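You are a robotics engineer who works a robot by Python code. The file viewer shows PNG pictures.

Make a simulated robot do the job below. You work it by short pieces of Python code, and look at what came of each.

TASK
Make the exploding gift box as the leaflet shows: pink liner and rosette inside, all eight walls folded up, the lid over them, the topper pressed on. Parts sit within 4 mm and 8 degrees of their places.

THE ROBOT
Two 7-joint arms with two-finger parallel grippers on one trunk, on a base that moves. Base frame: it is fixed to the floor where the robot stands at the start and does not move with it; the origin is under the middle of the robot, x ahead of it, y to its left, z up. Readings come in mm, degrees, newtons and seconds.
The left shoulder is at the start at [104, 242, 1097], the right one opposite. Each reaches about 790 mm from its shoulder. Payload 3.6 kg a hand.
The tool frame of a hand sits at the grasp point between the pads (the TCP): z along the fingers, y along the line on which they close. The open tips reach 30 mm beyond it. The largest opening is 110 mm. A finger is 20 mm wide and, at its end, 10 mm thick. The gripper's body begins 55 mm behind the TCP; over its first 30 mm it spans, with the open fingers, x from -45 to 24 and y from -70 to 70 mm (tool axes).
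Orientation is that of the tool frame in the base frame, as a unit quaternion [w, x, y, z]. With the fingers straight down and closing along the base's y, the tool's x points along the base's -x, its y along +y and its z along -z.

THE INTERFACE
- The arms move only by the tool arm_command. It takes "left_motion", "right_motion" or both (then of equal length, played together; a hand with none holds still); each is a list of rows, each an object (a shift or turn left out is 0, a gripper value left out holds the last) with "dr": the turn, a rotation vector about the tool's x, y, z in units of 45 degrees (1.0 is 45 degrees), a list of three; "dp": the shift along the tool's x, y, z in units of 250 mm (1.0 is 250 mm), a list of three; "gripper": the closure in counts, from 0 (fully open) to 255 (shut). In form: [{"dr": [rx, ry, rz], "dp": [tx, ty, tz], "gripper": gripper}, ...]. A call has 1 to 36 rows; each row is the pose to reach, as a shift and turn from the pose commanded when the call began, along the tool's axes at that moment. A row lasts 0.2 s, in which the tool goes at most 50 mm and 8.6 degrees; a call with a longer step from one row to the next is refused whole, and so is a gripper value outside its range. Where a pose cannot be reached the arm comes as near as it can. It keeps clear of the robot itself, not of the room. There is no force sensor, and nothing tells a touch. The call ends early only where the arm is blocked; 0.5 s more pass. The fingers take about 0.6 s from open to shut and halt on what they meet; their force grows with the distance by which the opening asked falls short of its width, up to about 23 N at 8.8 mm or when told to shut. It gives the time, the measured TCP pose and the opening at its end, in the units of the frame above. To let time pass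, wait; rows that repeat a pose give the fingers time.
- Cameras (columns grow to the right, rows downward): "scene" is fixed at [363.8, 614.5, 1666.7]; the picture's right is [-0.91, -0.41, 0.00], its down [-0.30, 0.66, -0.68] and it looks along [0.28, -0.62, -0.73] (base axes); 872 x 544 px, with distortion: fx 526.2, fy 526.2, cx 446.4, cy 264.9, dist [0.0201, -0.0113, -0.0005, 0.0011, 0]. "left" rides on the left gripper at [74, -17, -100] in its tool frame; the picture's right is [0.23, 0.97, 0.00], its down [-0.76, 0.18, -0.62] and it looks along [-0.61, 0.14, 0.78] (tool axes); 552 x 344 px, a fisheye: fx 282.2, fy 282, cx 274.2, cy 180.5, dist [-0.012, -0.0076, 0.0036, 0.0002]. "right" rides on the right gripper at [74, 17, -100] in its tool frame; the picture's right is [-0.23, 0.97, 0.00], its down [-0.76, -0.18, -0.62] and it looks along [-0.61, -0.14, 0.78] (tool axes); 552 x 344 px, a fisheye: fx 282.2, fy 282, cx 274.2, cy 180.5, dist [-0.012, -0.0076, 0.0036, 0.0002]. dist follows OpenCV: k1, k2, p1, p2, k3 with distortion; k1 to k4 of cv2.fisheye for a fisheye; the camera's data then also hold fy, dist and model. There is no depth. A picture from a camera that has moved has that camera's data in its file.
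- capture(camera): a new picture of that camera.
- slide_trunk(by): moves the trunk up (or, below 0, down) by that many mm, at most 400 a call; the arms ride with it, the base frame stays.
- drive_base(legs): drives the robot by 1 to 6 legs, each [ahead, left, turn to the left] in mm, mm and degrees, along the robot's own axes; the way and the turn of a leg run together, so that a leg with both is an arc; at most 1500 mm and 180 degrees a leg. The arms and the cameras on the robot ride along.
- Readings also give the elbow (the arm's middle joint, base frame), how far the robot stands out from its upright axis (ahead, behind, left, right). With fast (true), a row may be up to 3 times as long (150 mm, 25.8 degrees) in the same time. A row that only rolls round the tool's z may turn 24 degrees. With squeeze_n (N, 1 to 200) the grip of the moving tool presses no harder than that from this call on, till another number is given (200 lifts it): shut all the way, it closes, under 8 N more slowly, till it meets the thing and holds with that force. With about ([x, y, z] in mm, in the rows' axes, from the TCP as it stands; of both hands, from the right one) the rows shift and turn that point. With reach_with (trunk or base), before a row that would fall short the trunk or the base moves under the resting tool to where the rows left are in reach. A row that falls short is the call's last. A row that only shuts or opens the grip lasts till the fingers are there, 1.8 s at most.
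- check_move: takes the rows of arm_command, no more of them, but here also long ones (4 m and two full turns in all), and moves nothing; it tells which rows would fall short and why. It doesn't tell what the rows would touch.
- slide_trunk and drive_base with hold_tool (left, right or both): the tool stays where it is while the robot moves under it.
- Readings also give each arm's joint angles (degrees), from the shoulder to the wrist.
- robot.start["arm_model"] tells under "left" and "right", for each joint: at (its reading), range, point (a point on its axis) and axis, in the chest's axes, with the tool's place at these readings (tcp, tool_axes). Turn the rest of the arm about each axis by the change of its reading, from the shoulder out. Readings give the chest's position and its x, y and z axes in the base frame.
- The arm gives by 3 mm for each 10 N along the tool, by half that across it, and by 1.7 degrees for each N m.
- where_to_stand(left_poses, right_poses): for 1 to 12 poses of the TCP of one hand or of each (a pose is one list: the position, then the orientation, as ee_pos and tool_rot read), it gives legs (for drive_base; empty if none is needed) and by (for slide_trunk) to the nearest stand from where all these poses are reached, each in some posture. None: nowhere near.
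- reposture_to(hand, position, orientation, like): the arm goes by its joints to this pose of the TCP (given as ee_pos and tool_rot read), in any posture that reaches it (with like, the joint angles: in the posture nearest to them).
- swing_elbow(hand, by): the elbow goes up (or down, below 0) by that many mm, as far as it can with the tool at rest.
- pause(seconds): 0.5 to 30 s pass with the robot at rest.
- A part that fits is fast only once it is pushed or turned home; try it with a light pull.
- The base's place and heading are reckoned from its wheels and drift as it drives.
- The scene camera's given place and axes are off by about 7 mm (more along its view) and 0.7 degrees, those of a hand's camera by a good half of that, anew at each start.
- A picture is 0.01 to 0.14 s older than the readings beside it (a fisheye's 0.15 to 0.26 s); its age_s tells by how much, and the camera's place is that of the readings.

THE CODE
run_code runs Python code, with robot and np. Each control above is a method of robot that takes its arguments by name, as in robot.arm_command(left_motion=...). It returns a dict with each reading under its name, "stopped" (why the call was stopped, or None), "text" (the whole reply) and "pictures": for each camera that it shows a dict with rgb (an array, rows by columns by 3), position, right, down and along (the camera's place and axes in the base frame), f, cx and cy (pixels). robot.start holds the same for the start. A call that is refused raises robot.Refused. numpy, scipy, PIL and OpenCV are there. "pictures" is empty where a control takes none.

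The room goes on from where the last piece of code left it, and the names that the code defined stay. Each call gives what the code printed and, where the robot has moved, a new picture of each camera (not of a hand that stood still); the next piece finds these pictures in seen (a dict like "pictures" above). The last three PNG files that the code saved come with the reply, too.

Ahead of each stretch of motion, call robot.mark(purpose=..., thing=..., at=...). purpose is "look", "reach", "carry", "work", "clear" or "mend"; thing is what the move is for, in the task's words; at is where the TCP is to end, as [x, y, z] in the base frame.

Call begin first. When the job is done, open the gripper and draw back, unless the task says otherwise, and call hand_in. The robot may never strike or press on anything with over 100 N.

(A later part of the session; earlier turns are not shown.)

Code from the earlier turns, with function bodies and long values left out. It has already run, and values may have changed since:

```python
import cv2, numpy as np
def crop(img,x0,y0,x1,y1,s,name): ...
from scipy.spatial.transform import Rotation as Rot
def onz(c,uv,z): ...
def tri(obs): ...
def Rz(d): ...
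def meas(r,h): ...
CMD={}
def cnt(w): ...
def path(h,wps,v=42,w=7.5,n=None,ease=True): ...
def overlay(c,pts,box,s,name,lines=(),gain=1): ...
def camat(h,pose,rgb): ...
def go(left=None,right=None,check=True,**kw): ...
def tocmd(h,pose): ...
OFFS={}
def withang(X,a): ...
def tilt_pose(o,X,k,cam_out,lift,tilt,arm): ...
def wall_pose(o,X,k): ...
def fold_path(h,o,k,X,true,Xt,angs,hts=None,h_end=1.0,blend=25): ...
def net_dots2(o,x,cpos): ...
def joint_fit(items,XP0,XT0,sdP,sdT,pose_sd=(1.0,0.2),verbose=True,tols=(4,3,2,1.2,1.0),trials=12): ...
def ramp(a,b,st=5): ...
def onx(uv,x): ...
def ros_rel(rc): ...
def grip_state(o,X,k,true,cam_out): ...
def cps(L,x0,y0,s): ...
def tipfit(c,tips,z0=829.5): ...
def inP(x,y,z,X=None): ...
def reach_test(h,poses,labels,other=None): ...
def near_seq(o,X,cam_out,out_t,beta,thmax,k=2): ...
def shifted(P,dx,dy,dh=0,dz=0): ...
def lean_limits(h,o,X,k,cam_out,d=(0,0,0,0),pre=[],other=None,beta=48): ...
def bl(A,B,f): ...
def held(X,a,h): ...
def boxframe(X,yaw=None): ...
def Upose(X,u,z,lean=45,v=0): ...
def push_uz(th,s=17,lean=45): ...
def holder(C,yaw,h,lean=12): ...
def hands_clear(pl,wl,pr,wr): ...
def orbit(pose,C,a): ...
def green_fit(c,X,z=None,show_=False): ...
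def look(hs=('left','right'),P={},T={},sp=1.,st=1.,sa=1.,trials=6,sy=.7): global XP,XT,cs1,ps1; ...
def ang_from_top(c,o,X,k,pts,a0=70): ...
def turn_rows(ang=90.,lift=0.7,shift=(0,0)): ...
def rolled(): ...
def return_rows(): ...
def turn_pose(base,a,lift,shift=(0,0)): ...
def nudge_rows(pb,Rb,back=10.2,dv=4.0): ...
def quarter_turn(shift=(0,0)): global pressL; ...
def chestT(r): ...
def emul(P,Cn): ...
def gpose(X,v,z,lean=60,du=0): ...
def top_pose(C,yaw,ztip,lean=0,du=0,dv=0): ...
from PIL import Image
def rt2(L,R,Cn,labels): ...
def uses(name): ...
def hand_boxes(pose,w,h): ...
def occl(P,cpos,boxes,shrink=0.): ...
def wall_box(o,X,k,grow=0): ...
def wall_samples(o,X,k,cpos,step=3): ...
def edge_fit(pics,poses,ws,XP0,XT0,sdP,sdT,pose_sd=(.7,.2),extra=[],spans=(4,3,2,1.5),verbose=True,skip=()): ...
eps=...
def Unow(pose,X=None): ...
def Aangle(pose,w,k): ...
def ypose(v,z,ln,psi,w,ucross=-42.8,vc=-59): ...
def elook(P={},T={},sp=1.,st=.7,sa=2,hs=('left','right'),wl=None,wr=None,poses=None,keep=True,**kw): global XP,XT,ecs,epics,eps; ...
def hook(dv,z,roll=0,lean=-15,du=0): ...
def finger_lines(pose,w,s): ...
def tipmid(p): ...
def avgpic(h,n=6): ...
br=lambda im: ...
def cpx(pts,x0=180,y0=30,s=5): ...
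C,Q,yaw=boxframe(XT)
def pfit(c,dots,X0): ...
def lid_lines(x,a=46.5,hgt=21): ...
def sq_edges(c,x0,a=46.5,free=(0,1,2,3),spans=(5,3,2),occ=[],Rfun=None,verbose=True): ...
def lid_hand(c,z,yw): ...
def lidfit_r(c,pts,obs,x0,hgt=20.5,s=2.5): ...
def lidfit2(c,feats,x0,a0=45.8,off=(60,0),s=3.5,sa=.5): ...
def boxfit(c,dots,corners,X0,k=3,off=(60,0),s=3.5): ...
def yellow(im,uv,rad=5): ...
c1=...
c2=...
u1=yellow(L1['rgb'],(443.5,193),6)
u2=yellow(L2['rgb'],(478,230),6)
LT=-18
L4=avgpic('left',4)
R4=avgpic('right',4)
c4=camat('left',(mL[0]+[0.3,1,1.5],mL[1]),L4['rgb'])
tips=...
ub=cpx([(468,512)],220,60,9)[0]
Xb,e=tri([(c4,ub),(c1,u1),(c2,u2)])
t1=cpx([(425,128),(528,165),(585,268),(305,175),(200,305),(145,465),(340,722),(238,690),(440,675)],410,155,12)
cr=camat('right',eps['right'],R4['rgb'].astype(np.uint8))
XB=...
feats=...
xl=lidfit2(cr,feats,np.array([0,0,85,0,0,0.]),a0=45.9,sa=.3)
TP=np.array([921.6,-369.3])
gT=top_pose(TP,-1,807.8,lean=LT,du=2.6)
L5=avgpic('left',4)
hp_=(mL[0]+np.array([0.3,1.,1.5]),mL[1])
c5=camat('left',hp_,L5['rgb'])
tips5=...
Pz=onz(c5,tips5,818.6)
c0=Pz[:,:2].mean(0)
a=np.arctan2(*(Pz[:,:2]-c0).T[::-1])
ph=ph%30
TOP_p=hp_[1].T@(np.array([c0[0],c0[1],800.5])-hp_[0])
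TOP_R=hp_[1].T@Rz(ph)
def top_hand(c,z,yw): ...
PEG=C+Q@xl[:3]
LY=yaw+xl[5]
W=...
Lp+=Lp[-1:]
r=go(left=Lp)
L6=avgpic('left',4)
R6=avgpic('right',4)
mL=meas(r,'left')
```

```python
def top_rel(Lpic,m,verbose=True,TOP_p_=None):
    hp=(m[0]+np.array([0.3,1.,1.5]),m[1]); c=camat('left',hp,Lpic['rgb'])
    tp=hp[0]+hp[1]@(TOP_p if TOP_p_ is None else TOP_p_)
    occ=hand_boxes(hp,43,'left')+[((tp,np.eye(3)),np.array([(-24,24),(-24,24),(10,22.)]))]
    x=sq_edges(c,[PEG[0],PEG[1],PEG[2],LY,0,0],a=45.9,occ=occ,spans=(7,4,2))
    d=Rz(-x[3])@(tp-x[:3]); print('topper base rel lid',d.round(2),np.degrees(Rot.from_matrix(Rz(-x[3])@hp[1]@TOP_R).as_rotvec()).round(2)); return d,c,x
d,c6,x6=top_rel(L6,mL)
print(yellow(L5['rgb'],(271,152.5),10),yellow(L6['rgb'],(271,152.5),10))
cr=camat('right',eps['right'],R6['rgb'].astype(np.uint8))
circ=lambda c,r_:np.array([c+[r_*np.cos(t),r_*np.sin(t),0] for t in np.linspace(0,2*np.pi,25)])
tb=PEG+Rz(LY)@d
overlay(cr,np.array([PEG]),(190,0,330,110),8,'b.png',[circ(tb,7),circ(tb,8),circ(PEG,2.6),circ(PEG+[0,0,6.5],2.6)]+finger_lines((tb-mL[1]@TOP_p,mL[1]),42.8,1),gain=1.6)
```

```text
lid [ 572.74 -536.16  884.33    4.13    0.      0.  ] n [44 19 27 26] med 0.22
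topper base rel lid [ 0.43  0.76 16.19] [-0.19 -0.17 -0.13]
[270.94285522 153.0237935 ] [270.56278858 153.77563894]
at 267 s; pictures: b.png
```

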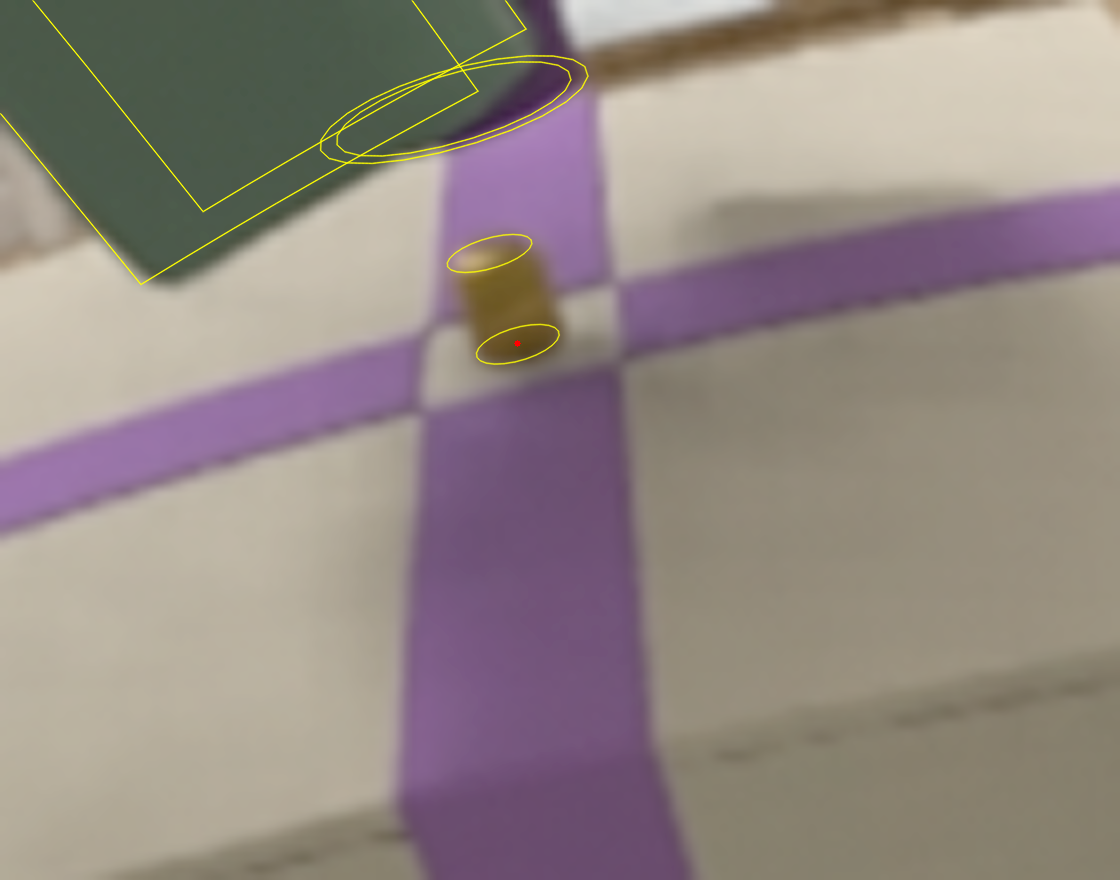

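```python
pl,Rl=CMD['left']; dd=-Rz(LY)@[d[0],d[1],0]
Rl2=Rot.from_rotvec(np.radians([0.2,0.2,0.1])).as_matrix()@Rl
Lp=[(pl+dd*f+[0,0,-z],Rl2) for f,z in [(.6,2.5),(1,5.5),(1,7.5),(1,8.2),(1,8.2)]]
r=go(left=Lp)
L7=avgpic('left',4); R7=avgpic('right',4); mL=meas(r,'left')
d,c7,x7=top_rel(L7,mL)
cr=camat('right',eps['right'],R7['rgb'].astype(np.uint8)); tb=PEG+Rz(LY)@d
overlay(cr,np.array([PEG]),(190,0,330,110),8,'b.png',[circ(tb,7.4),circ(PEG,2.6)],gain=1.8)
```

```text
left t 268.5 pos [ 567.1 -536.   927.2] err [-0.8 -0.2  4.1] rot err [ 0.1 -0.2  0.1] w 42.8 q [110.0, -7.0, -94.7, 92.4, -136.1, 109.2, 72.4] elb [614.8, -256.6, 1130.9]
lid [ 574.58 -534.69  885.88    4.17    0.      0.  ] n [44 21 29 29] med 0.26
topper base rel lid [-1.62 -0.56  7.51] [ 0.31 -0.02 -0.21]
at 269 s; pictures: scene, left, b.png
```

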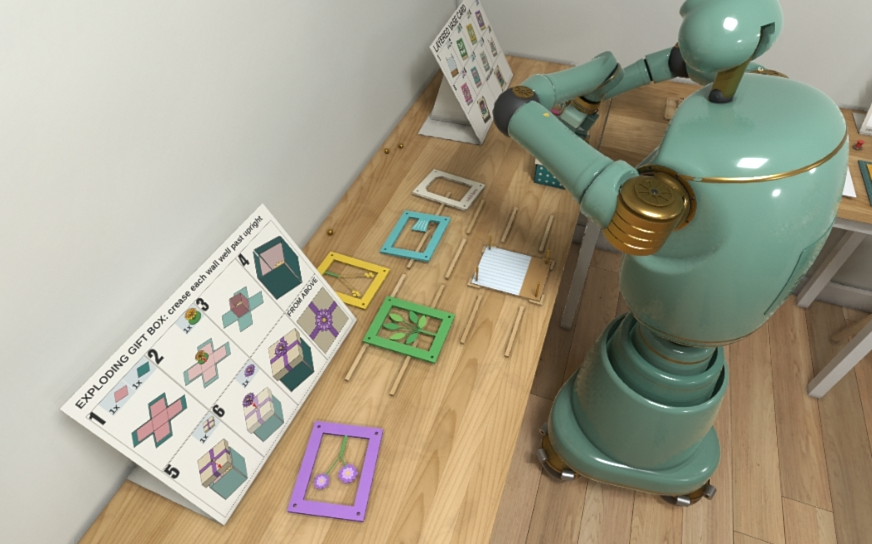

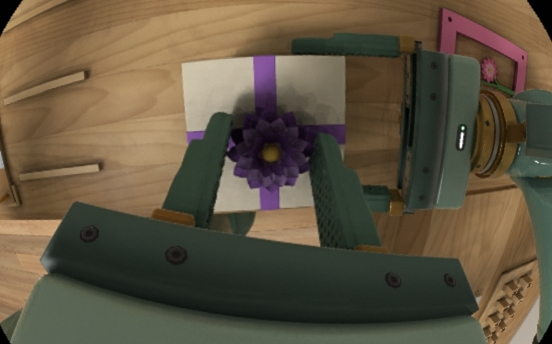

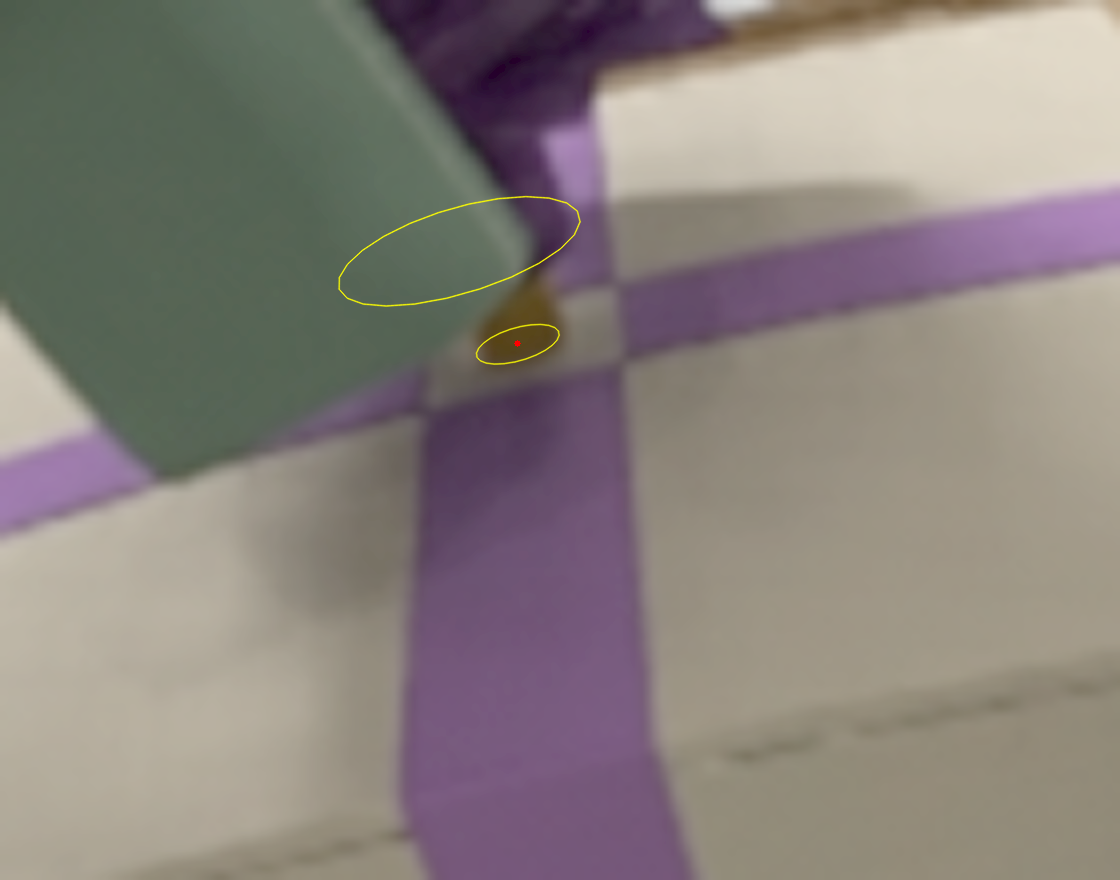

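```python
pl,Rl=CMD['left']; dd=-Rz(LY)@[d[0],d[1],0]
Lp=[(pl+dd*f+[0,0,-z],Rl) for f,z in [(.7,0),(1,0.2),(1,.2)]]
r=go(left=Lp)
L7=avgpic('left',4); R7=avgpic('right',4); mL=meas(r,'left')
d,c7,x7=top_rel(L7,mL)
cr=camat('right',eps['right'],R7['rgb'].astype(np.uint8)); tb=PEG+Rz(LY)@d
overlay(cr,np.array([PEG]),(190,0,330,110),8,'b.png',[circ(tb,7.4),circ(PEG,2.6)],gain=1.8)
```

```text
left t 269.2 pos [ 568.8 -535.9  925.7] err [-0.6 -0.8  2.8] rot err [ 0.1 -0.2  0.1] w 42.8 q [110.0, -6.9, -94.7, 92.4, -136.1, 109.1, 72.3] elb [615.0, -255.0, 1132.6]
lid [ 575.99 -534.44  884.39    4.14    0.      0.  ] n [44 21 30 29] med 0.23
topper base rel lid [-1.35 -0.74  7.51] [ 0.31 -0.02 -0.18]
at 269 s; pictures: scene, b.png
```

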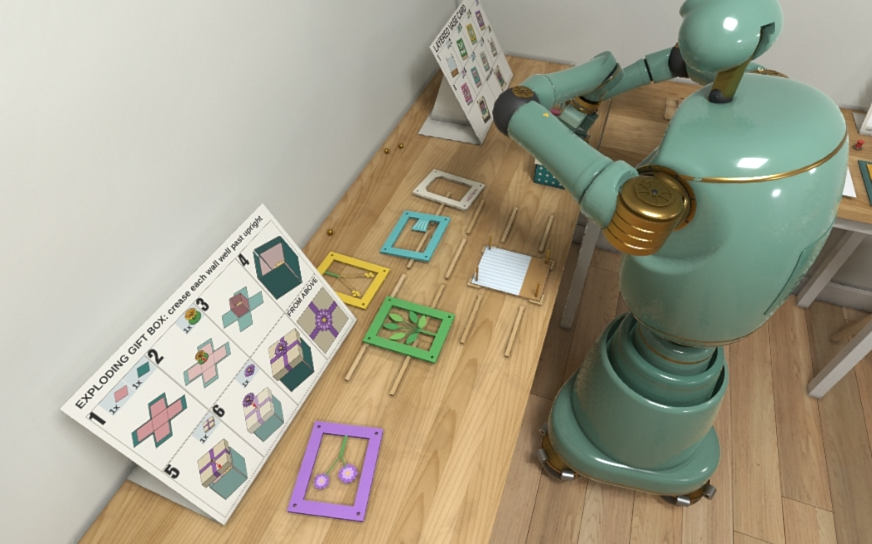

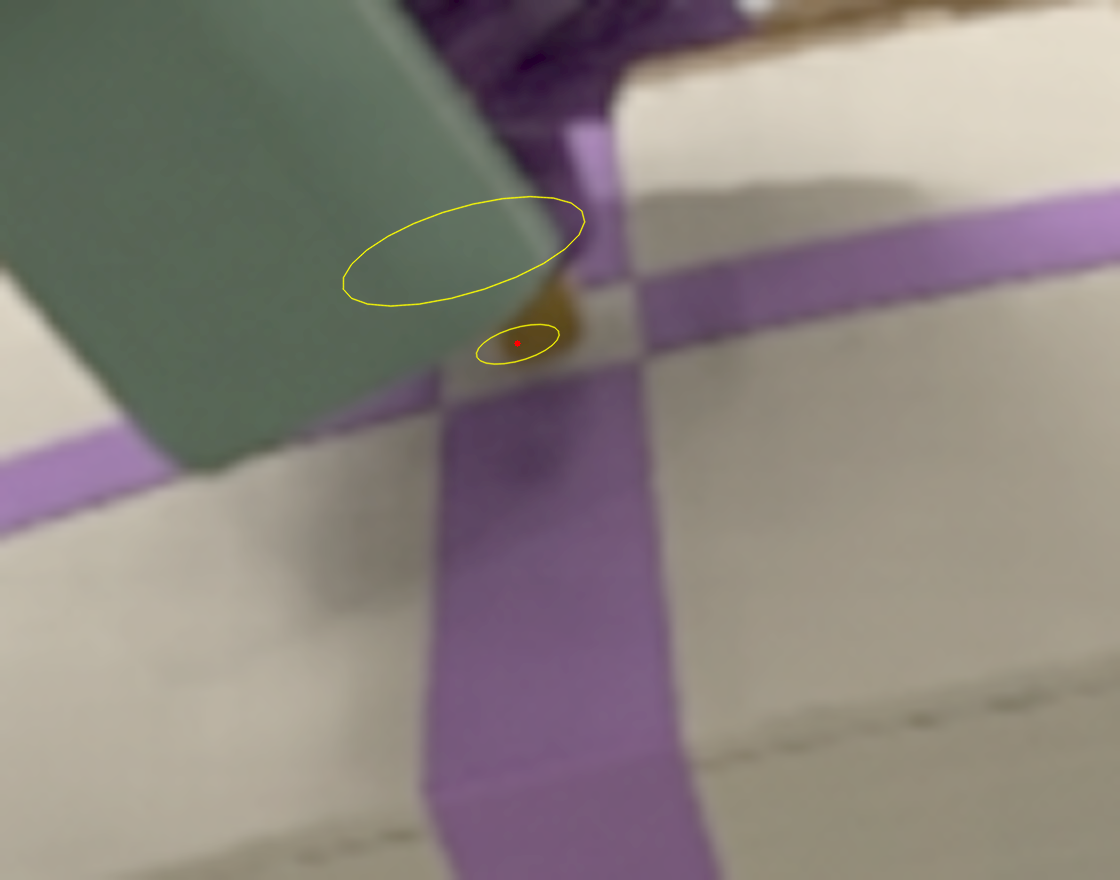

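```python
pl,Rl=CMD['left']
robot.mark(purpose='mend',thing='topper (free it from the tip of the peg)',at=[float(x) for x in pl+[0,0,2.2]])
Lp=[(pl+[0,0,z],Rl) for z in (1.6,2.4,2.4)]
r=go(left=Lp)
L7=avgpic('left',4); R7=avgpic('right',4); mL=meas(r,'left')
d,c7,x7=top_rel(L7,mL)
Image.fromarray(cv2.resize(br(R7['rgb'])[0:240,60:420],None,fx=3.5,fy=3.5,interpolation=cv2.INTER_CUBIC)).save('b.png')
def shift_between(A,B,box):
    x0,y0,x1,y1=box; g=lambda im:cv2.GaussianBlur(im[y0:y1,x0:x1].mean(2).astype(np.float32),(0,0),.8)
    w=np.eye(2,3,dtype=np.float32); cv2.findTransformECC(g(A),g(B),w,cv2.MOTION_TRANSLATION); return w[:,2].round(2)
for nm,b in [('box foot',(225,175,375,222)),('lid corner',(350,62,390,112)),('frame',(400,2,520,60))]: print(nm,shift_between(R4['rgb'],R7['rgb'],b))
```

```text
left t 270.3 pos [ 568.  -534.4  927.1] err [-1.4  0.7  1.8] rot err [ 0.  -0.2  0.1] w 42.8 q [110.2, -6.8, -94.6, 92.5, -136.0, 109.2, 72.3] elb [615.4, -254.9, 1134.6]
lid [ 574.43 -533.46  884.12    4.07    0.      0.  ] n [44 21 29 27] med 0.27
topper base rel lid [-0.55 -0.34  9.18] [ 0.2  -0.   -0.12]
box foot [ 1.98 -0.31]
lid corner [ 1.28 -0.16]
frame [0.27 0.18]
at 270 s; pictures: scene, b.png
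```

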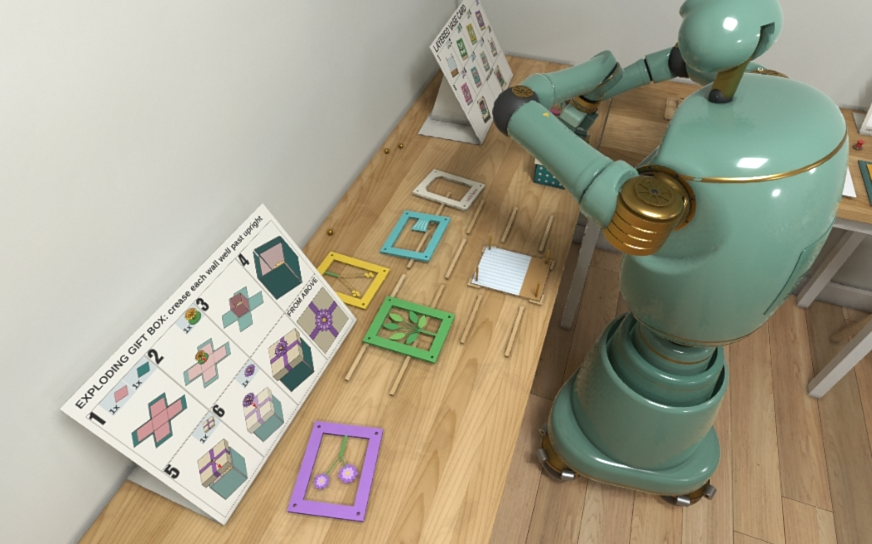

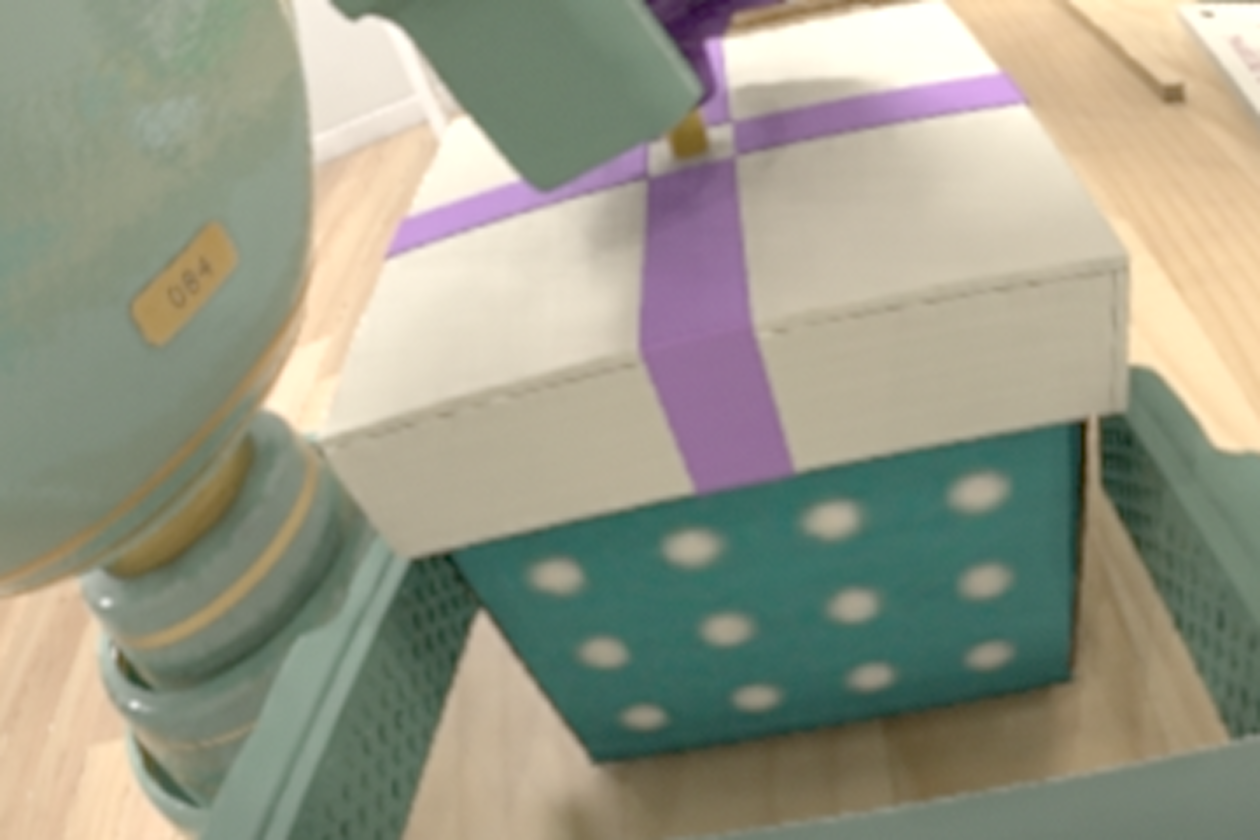

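```python
pl,Rl=CMD['left']; dd=Rz(LY)@[1.0,0.5,0]
robot.mark(purpose='work',thing='topper (press onto the peg)',at=[float(x) for x in pl+[1,0.5,-9.2]])
Lp=[(pl+dd*f+[0,0,-z],Rl) for f,z in [(1,.5),(1,1.3),(1,1.3)]]
r=go(left=Lp)
L7=avgpic('left',4); R8=avgpic('right',4); mL=meas(r,'left')
d,c7,x7=top_rel(L7,mL)
for nm,b in [('box foot',(225,175,375,222)),('lid corner',(350,62,390,112)),('frame',(400,2,520,60))]: print(nm,shift_between(R7['rgb'],R8['rgb'],b))
crop(br(R8['rgb']),190,0,330,110,8,'b.png')
```

```text
left t 271.0 pos [ 570.9 -534.5  926.2] err [0.5 0.1 2.2] rot err [-0.1 -0.2  0.1] w 42.8 q [110.0, -6.6, -94.7, 92.6, -136.1, 109.0, 72.2] elb [616.8, -254.8, 1135.5]
lid [ 576.72 -533.95  884.52    4.02    0.      0.  ] n [44 21 30 28] med 0.24
topper base rel lid [ 0.06 -0.06  7.88] [ 0.09  0.02 -0.1 ]
box foot [-0.09 -0.07]
lid corner [-0.13  0.  ]
frame [-0.03 -0.07]
at 271 s; pictures: scene, b.png
```

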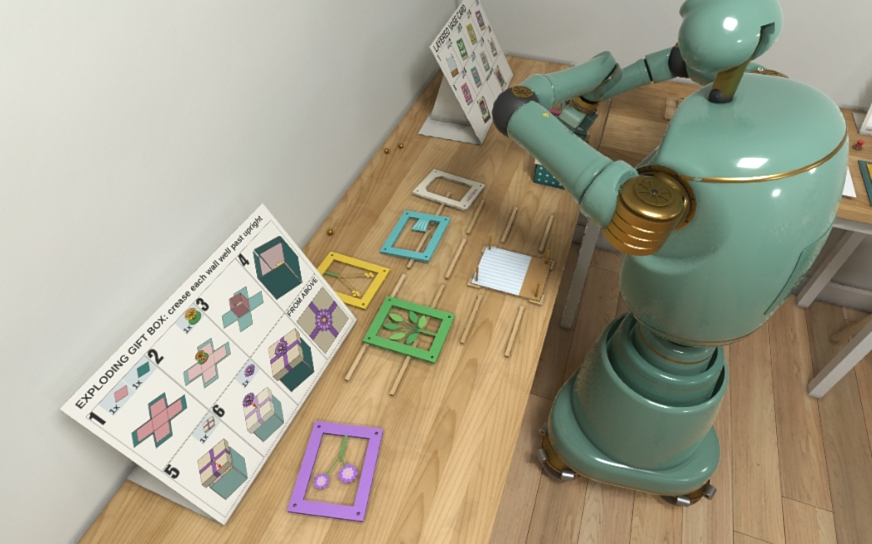

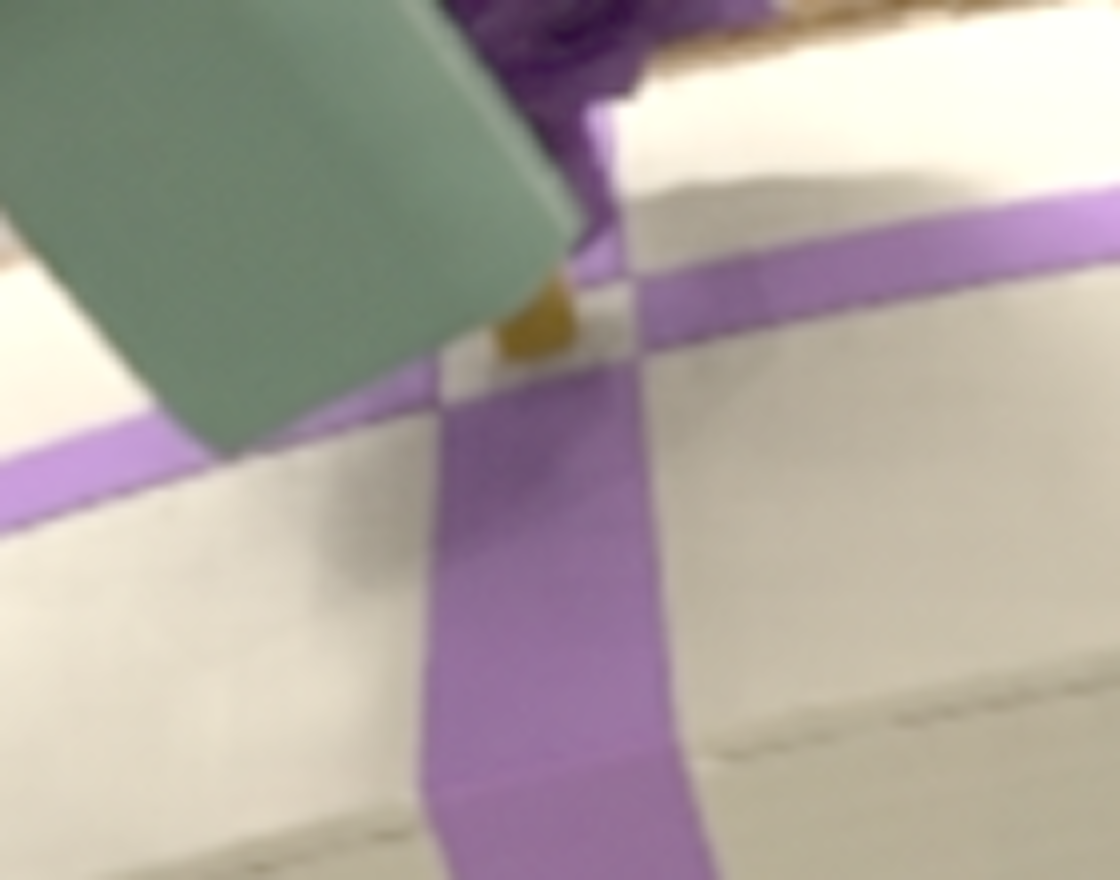

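```python
pl,Rl=CMD['left']
Lp=[(pl+Q[:,0]*0.05*z+[0,0,-z],Rl) for z in (.8,2,3.2,4,4)]
r=go(left=Lp)
L7=avgpic('left',4); R9=avgpic('right',4); mL=meas(r,'left')
d,c7,x7=top_rel(L7,mL); print(yellow(L7['rgb'],(271,152.5),10))
for nm,b in [('box foot',(225,175,375,222)),('lid corner',(350,62,390,112)),('frame',(400,2,520,60))]: print(nm,shift_between(R8['rgb'],R9['rgb'],b))
crop(br(R9['rgb']),190,0,330,110,8,'b.png')
```

```text
left t 272.4 pos [ 570.9 -535.   922.6] err [ 0.3 -0.4  2.6] rot err [ 0.1 -0.2  0.1] w 42.8 q [109.6, -6.7, -95.0, 92.4, -136.3, 108.7, 72.4] elb [616.8, -251.7, 1129.6]
lid [ 575.93 -534.4   884.68    4.06    0.      0.  ] n [44 20 30 29] med 0.24
topper base rel lid [ 0.87 -0.03  4.11] [ 0.31 -0.02 -0.1 ]
[270.53231636 153.87597255]
box foot [-1.42 -0.06]
lid corner [-1.88 -0.16]
frame [0.04 0.03]
at 272 s; pictures: scene, left, b.png
```

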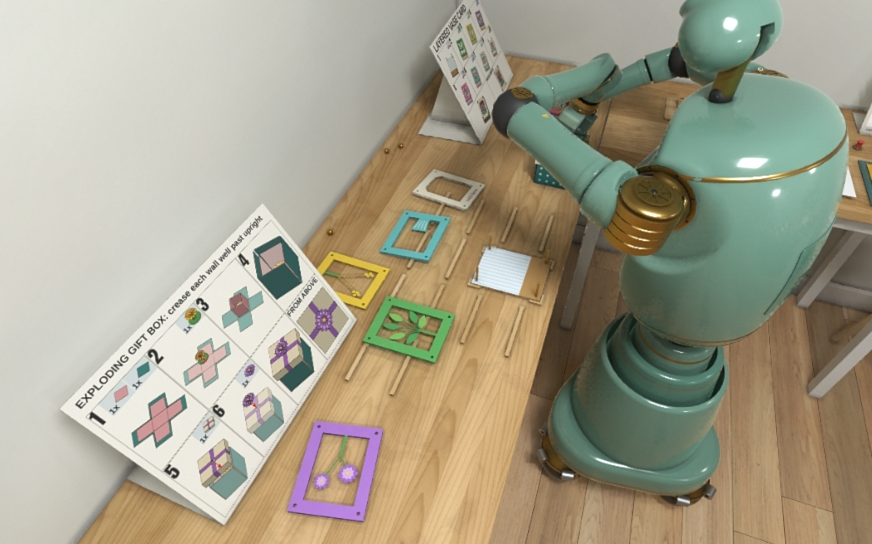

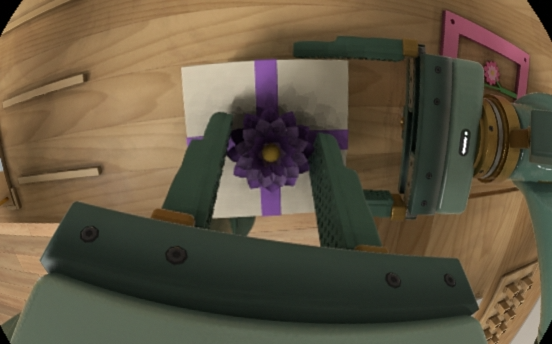

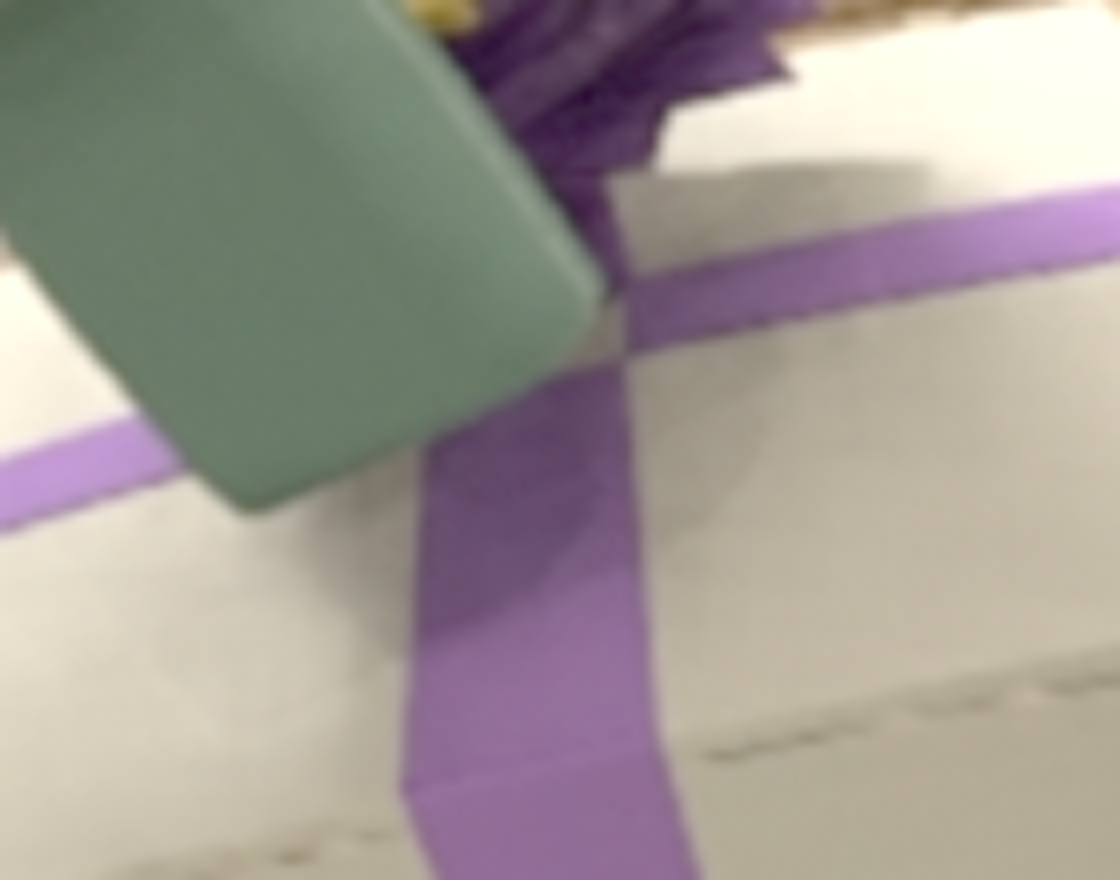

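```python
pl,Rl=CMD['left']; seatL=(pl+[0,0,-4.1],Rl)
Lp=[(pl+Q[:,0]*0.12*max(0,z-4.1)+[0,0,-z],Rl) for z in (1.3,2.8,4.3,5.8,7.3,8.6,8.8,8.8)]
r=go(left=Lp)
L7=avgpic('left',4); R10=avgpic('right',4); mL=meas(r,'left')
d,c7,x7=top_rel(L7,mL); print(yellow(L7['rgb'],(271,152.5),10))
for nm,b in [('box foot',(225,175,375,222)),('lid corner',(350,62,390,112)),('frame',(400,2,520,60))]: print(nm,shift_between(R9['rgb'],R10['rgb'],b))
crop(br(R10['rgb']),190,0,330,110,8,'b.png')
```

```text
left t 274.1 pos [ 570.3 -534.2  920.2] err [-0.9  0.3  9. ] rot err [-0.2 -0.4 -0.1] w 42.8 q [109.1, -6.6, -95.3, 92.7, -136.8, 108.2, 72.9] elb [614.8, -254.5, 1127.6]
lid [ 575.02 -533.97  885.59    3.95    0.      0.  ] n [44 20 25 29] med 0.22
topper base rel lid [1.32 0.08 0.83] [-0.04 -0.19 -0.16]
[270.59282085 153.7727505 ]
box foot [0.96 1.22]
lid corner [1.48 0.76]
frame [0.37 0.22]
at 274 s; pictures: scene, left, b.png
```

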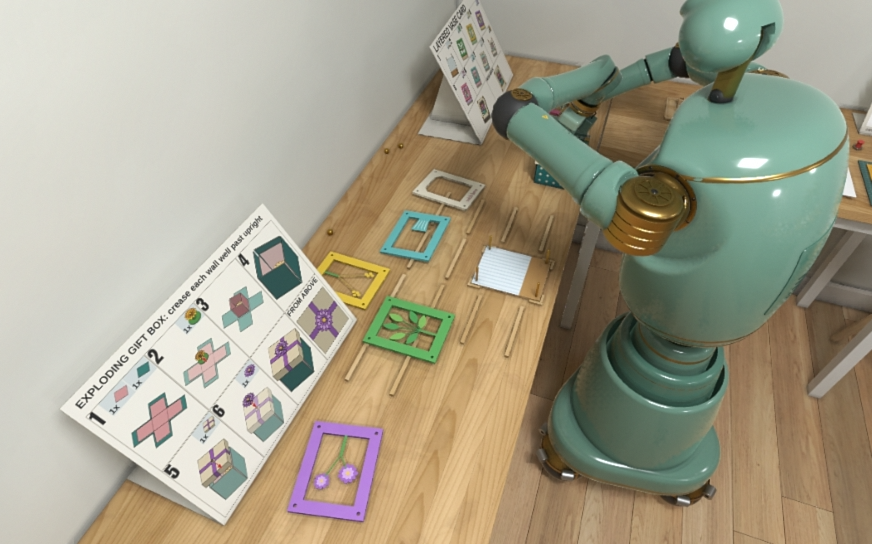

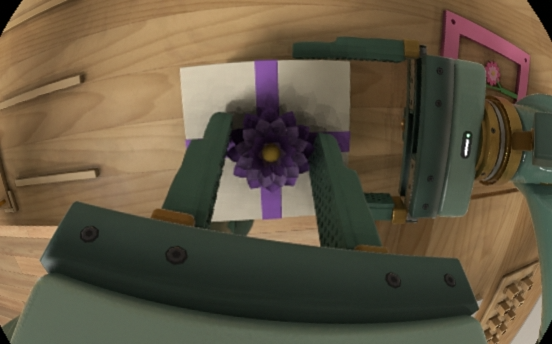

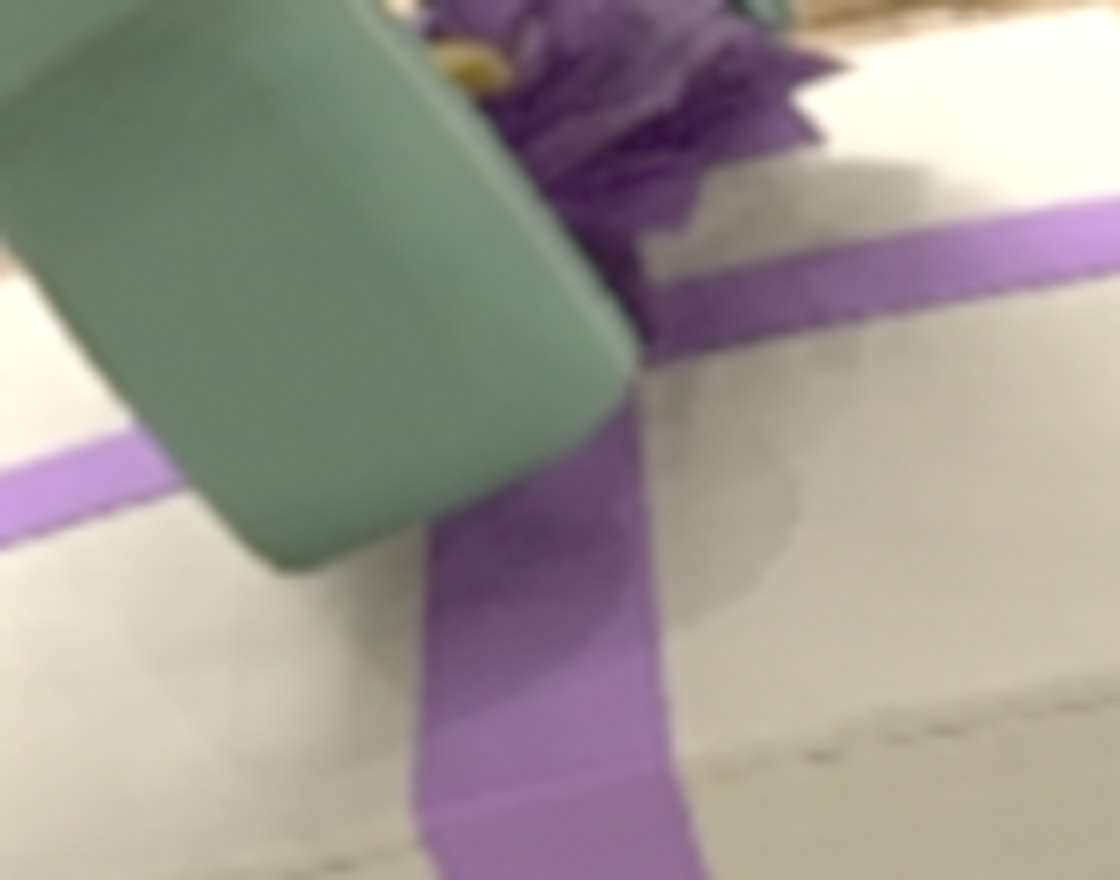

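```python
pl,Rl=CMD['left']
robot.mark(purpose='work',thing='topper (light pull to try it)',at=[float(x) for x in pl+[0,0,7.8]])
Lp=[(pl-Q[:,0]*0.56*min(1,z/5)+[0,0,z],Rl) for z in (2.5,5,6.8,7.8,7.8)]
r=go(left=Lp)
L7=avgpic('left',4); R11=avgpic('right',4); mL=meas(r,'left')
d,c7,x7=top_rel(L7,mL); print(yellow(L7['rgb'],(271,152.5),10))
for nm,b in [('box foot',(225,175,375,222)),('lid corner',(350,62,390,112)),('frame',(400,2,520,60))]: print(nm,shift_between(R10['rgb'],R11['rgb'],b))
Image.fromarray(cv2.resize(br(R11['rgb'])[0:240,60:420],None,fx=3.5,fy=3.5,interpolation=cv2.INTER_CUBIC)).save('b.png')
```

```text
left t 275.5 pos [ 570.  -534.8  921. ] err [-0.6 -0.2  2. ] rot err [-0.1 -0.2  0.1] w 42.8 q [109.4, -6.5, -95.1, 92.8, -136.5, 108.4, 72.8] elb [614.1, -253.9, 1130.6]
lid [ 574.53 -534.17  886.08    3.98    0.      0.  ] n [44 20 25 29] med 0.25
topper base rel lid [ 1.35 -0.24  1.12] [ 0.09  0.02 -0.05]
[270.54865122 153.8227833 ]
box foot [-1.77 -2.15]
lid corner [-3.35 -0.89]
frame [-0.48 -0.12]
at 275 s; pictures: scene, b.png
```

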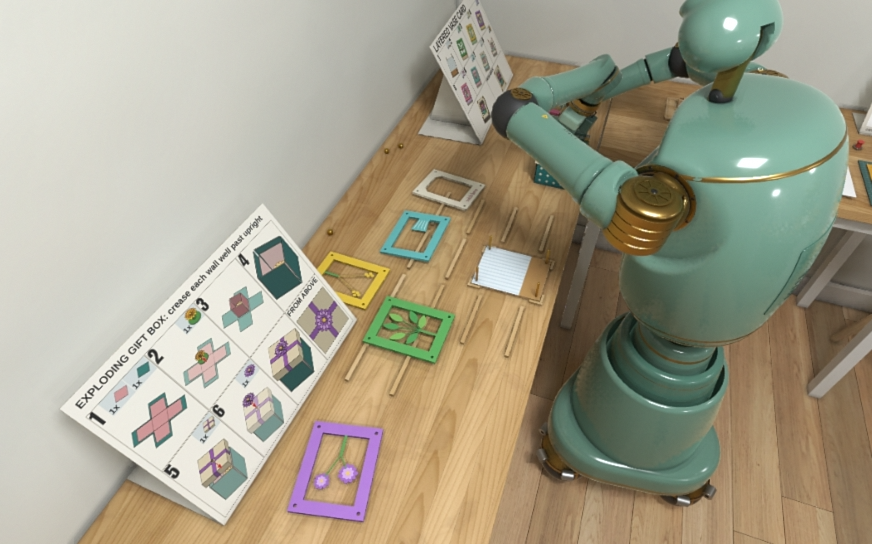

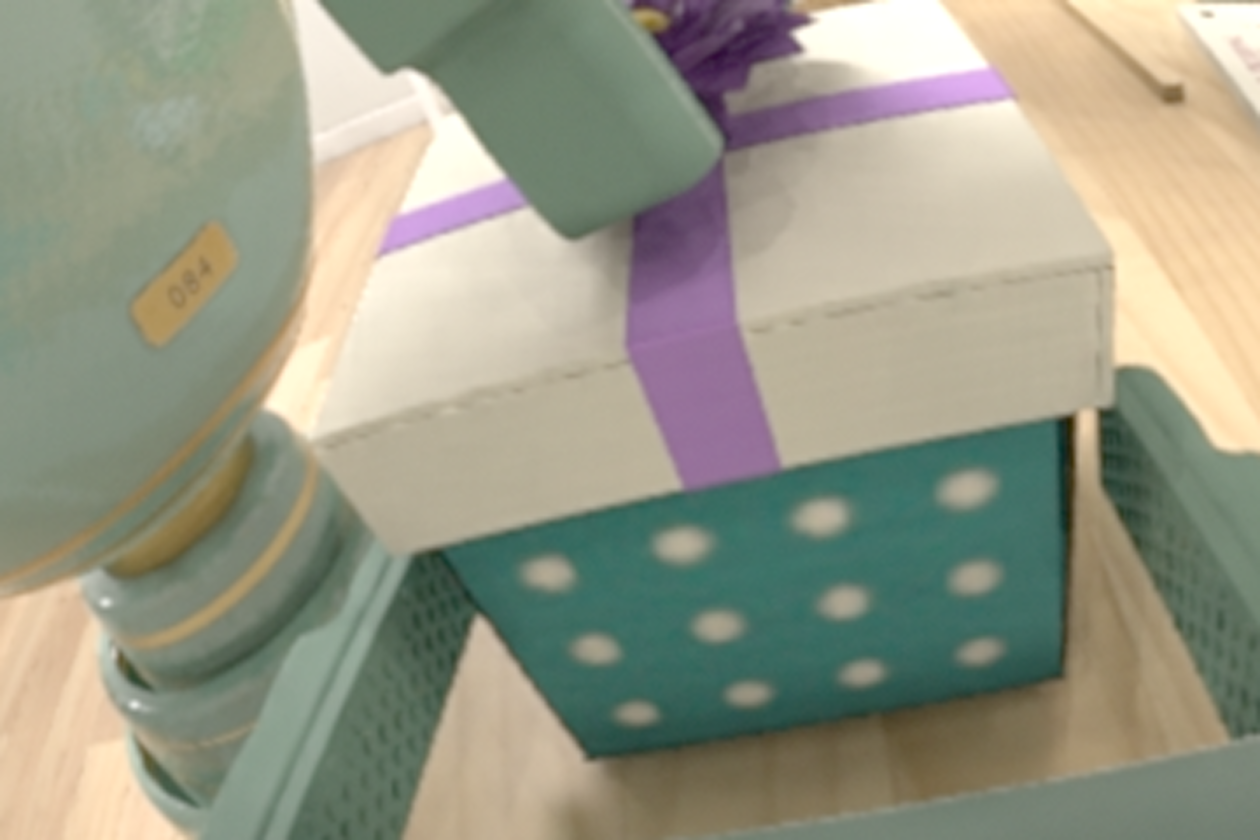

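```python
pl,Rl=CMD['left']
Lp=[(pl+[0,0,z],Rl) for z in (1.1,2.0,2.0)]
r=go(left=Lp)
L7=avgpic('left',4); R12=avgpic('right',4); mL=meas(r,'left')
d,c7,x7=top_rel(L7,mL); print(yellow(L7['rgb'],(271,152.5),10))
for nm,b in [('box foot',(225,175,375,222)),('lid corner',(350,62,390,112)),('finger',(205,45,245,75)),('frame',(400,2,520,60))]: print(nm,shift_between(R11['rgb'],R12['rgb'],b))
Image.fromarray(cv2.resize(br(R12['rgb'])[0:240,60:420],None,fx=3.5,fy=3.5,interpolation=cv2.INTER_CUBIC)).save('b.png')
```

```text
left t 276.1 pos [ 569.5 -533.2  923.4] err [-1.1  1.4  2.4] rot err [-0.1 -0.2  0.1] w 42.8 q [109.6, -6.5, -95.0, 92.7, -136.3, 108.5, 72.6] elb [618.3, -253.2, 1132.0]
lid [ 574.03 -532.57  888.51    3.97    0.      0.  ] n [44 20 25 29] med 0.24
topper base rel lid [ 1.35 -0.24  1.09] [ 0.09  0.02 -0.05]
[270.55696543 153.83456739]
box foot [-0.63 -1.21]
lid corner [-0.06 -0.3 ]
finger [-1.74 -3.  ]
frame [ 0.05 -0.04]
at 276 s; pictures: scene, b.png
```

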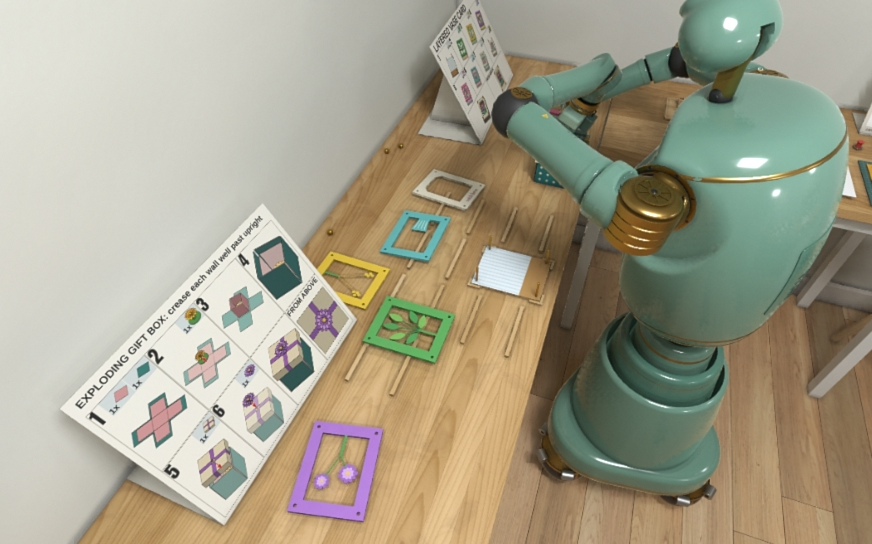

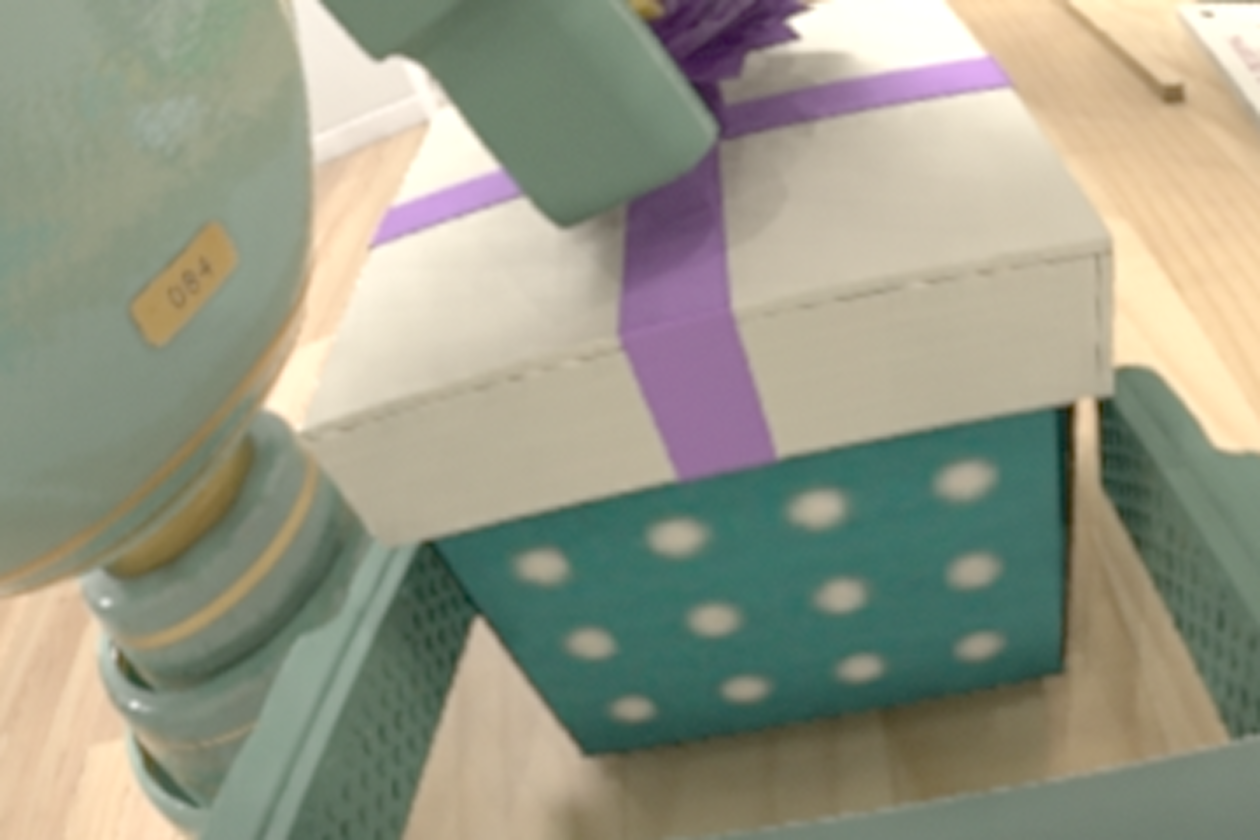

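```python
pl,Rl=CMD['left']
robot.mark(purpose='carry',thing='gift box (set it down again)',at=[float(x) for x in pl+[0,0,-3.3]])
r=go(left=[(pl+[0,0,-z],Rl) for z in (1.2,2.4,3.5,4.4,4.4,3.5)])
pl,Rl=CMD['left']
endL=(pl+[-4,6,70],Rl)
robot.mark(purpose='clear',thing='topper',at=[float(x) for x in endL[0]])
Lp=[(pl,Rl),(pl,Rl)]+path('left',[(pl+[0,0,25],Rl),endL],v=20); Lp+=Lp[-1:]
r=go(left=Lp,gl=[cnt(60),cnt(62),cnt(66),cnt(80),cnt(100),0])
L8=avgpic('left',4); R13=avgpic('right',4); mL=meas(r,'left')
Image.fromarray(cv2.resize(br(R13['rgb'])[0:240,60:420],None,fx=3.5,fy=3.5,interpolation=cv2.INTER_CUBIC)).save('b.png')
crop(br(L8['rgb']),180,20,360,190,6,'a.png')
```

```text
left t 277.4 pos [ 569.1 -534.6  919.8] err [-1.5 -0.   2.3] rot err [-0.3 -0.2  0. ] w 42.8 q [109.2, -6.5, -95.1, 92.9, -136.6, 108.2, 73.0] elb [615.7, -254.6, 1127.3]
left t 279.6 pos [ 566.3 -528.5  990.8] err [-0.3  0.1  3.3] rot err [-0.3 -0.   0. ] w 110.0 q [117.5, -5.3, -90.0, 93.4, -130.8, 113.3, 68.8] elb [611.7, -245.1, 1172.2]
at 280 s; pictures: scene, left, b.png, a.png
```

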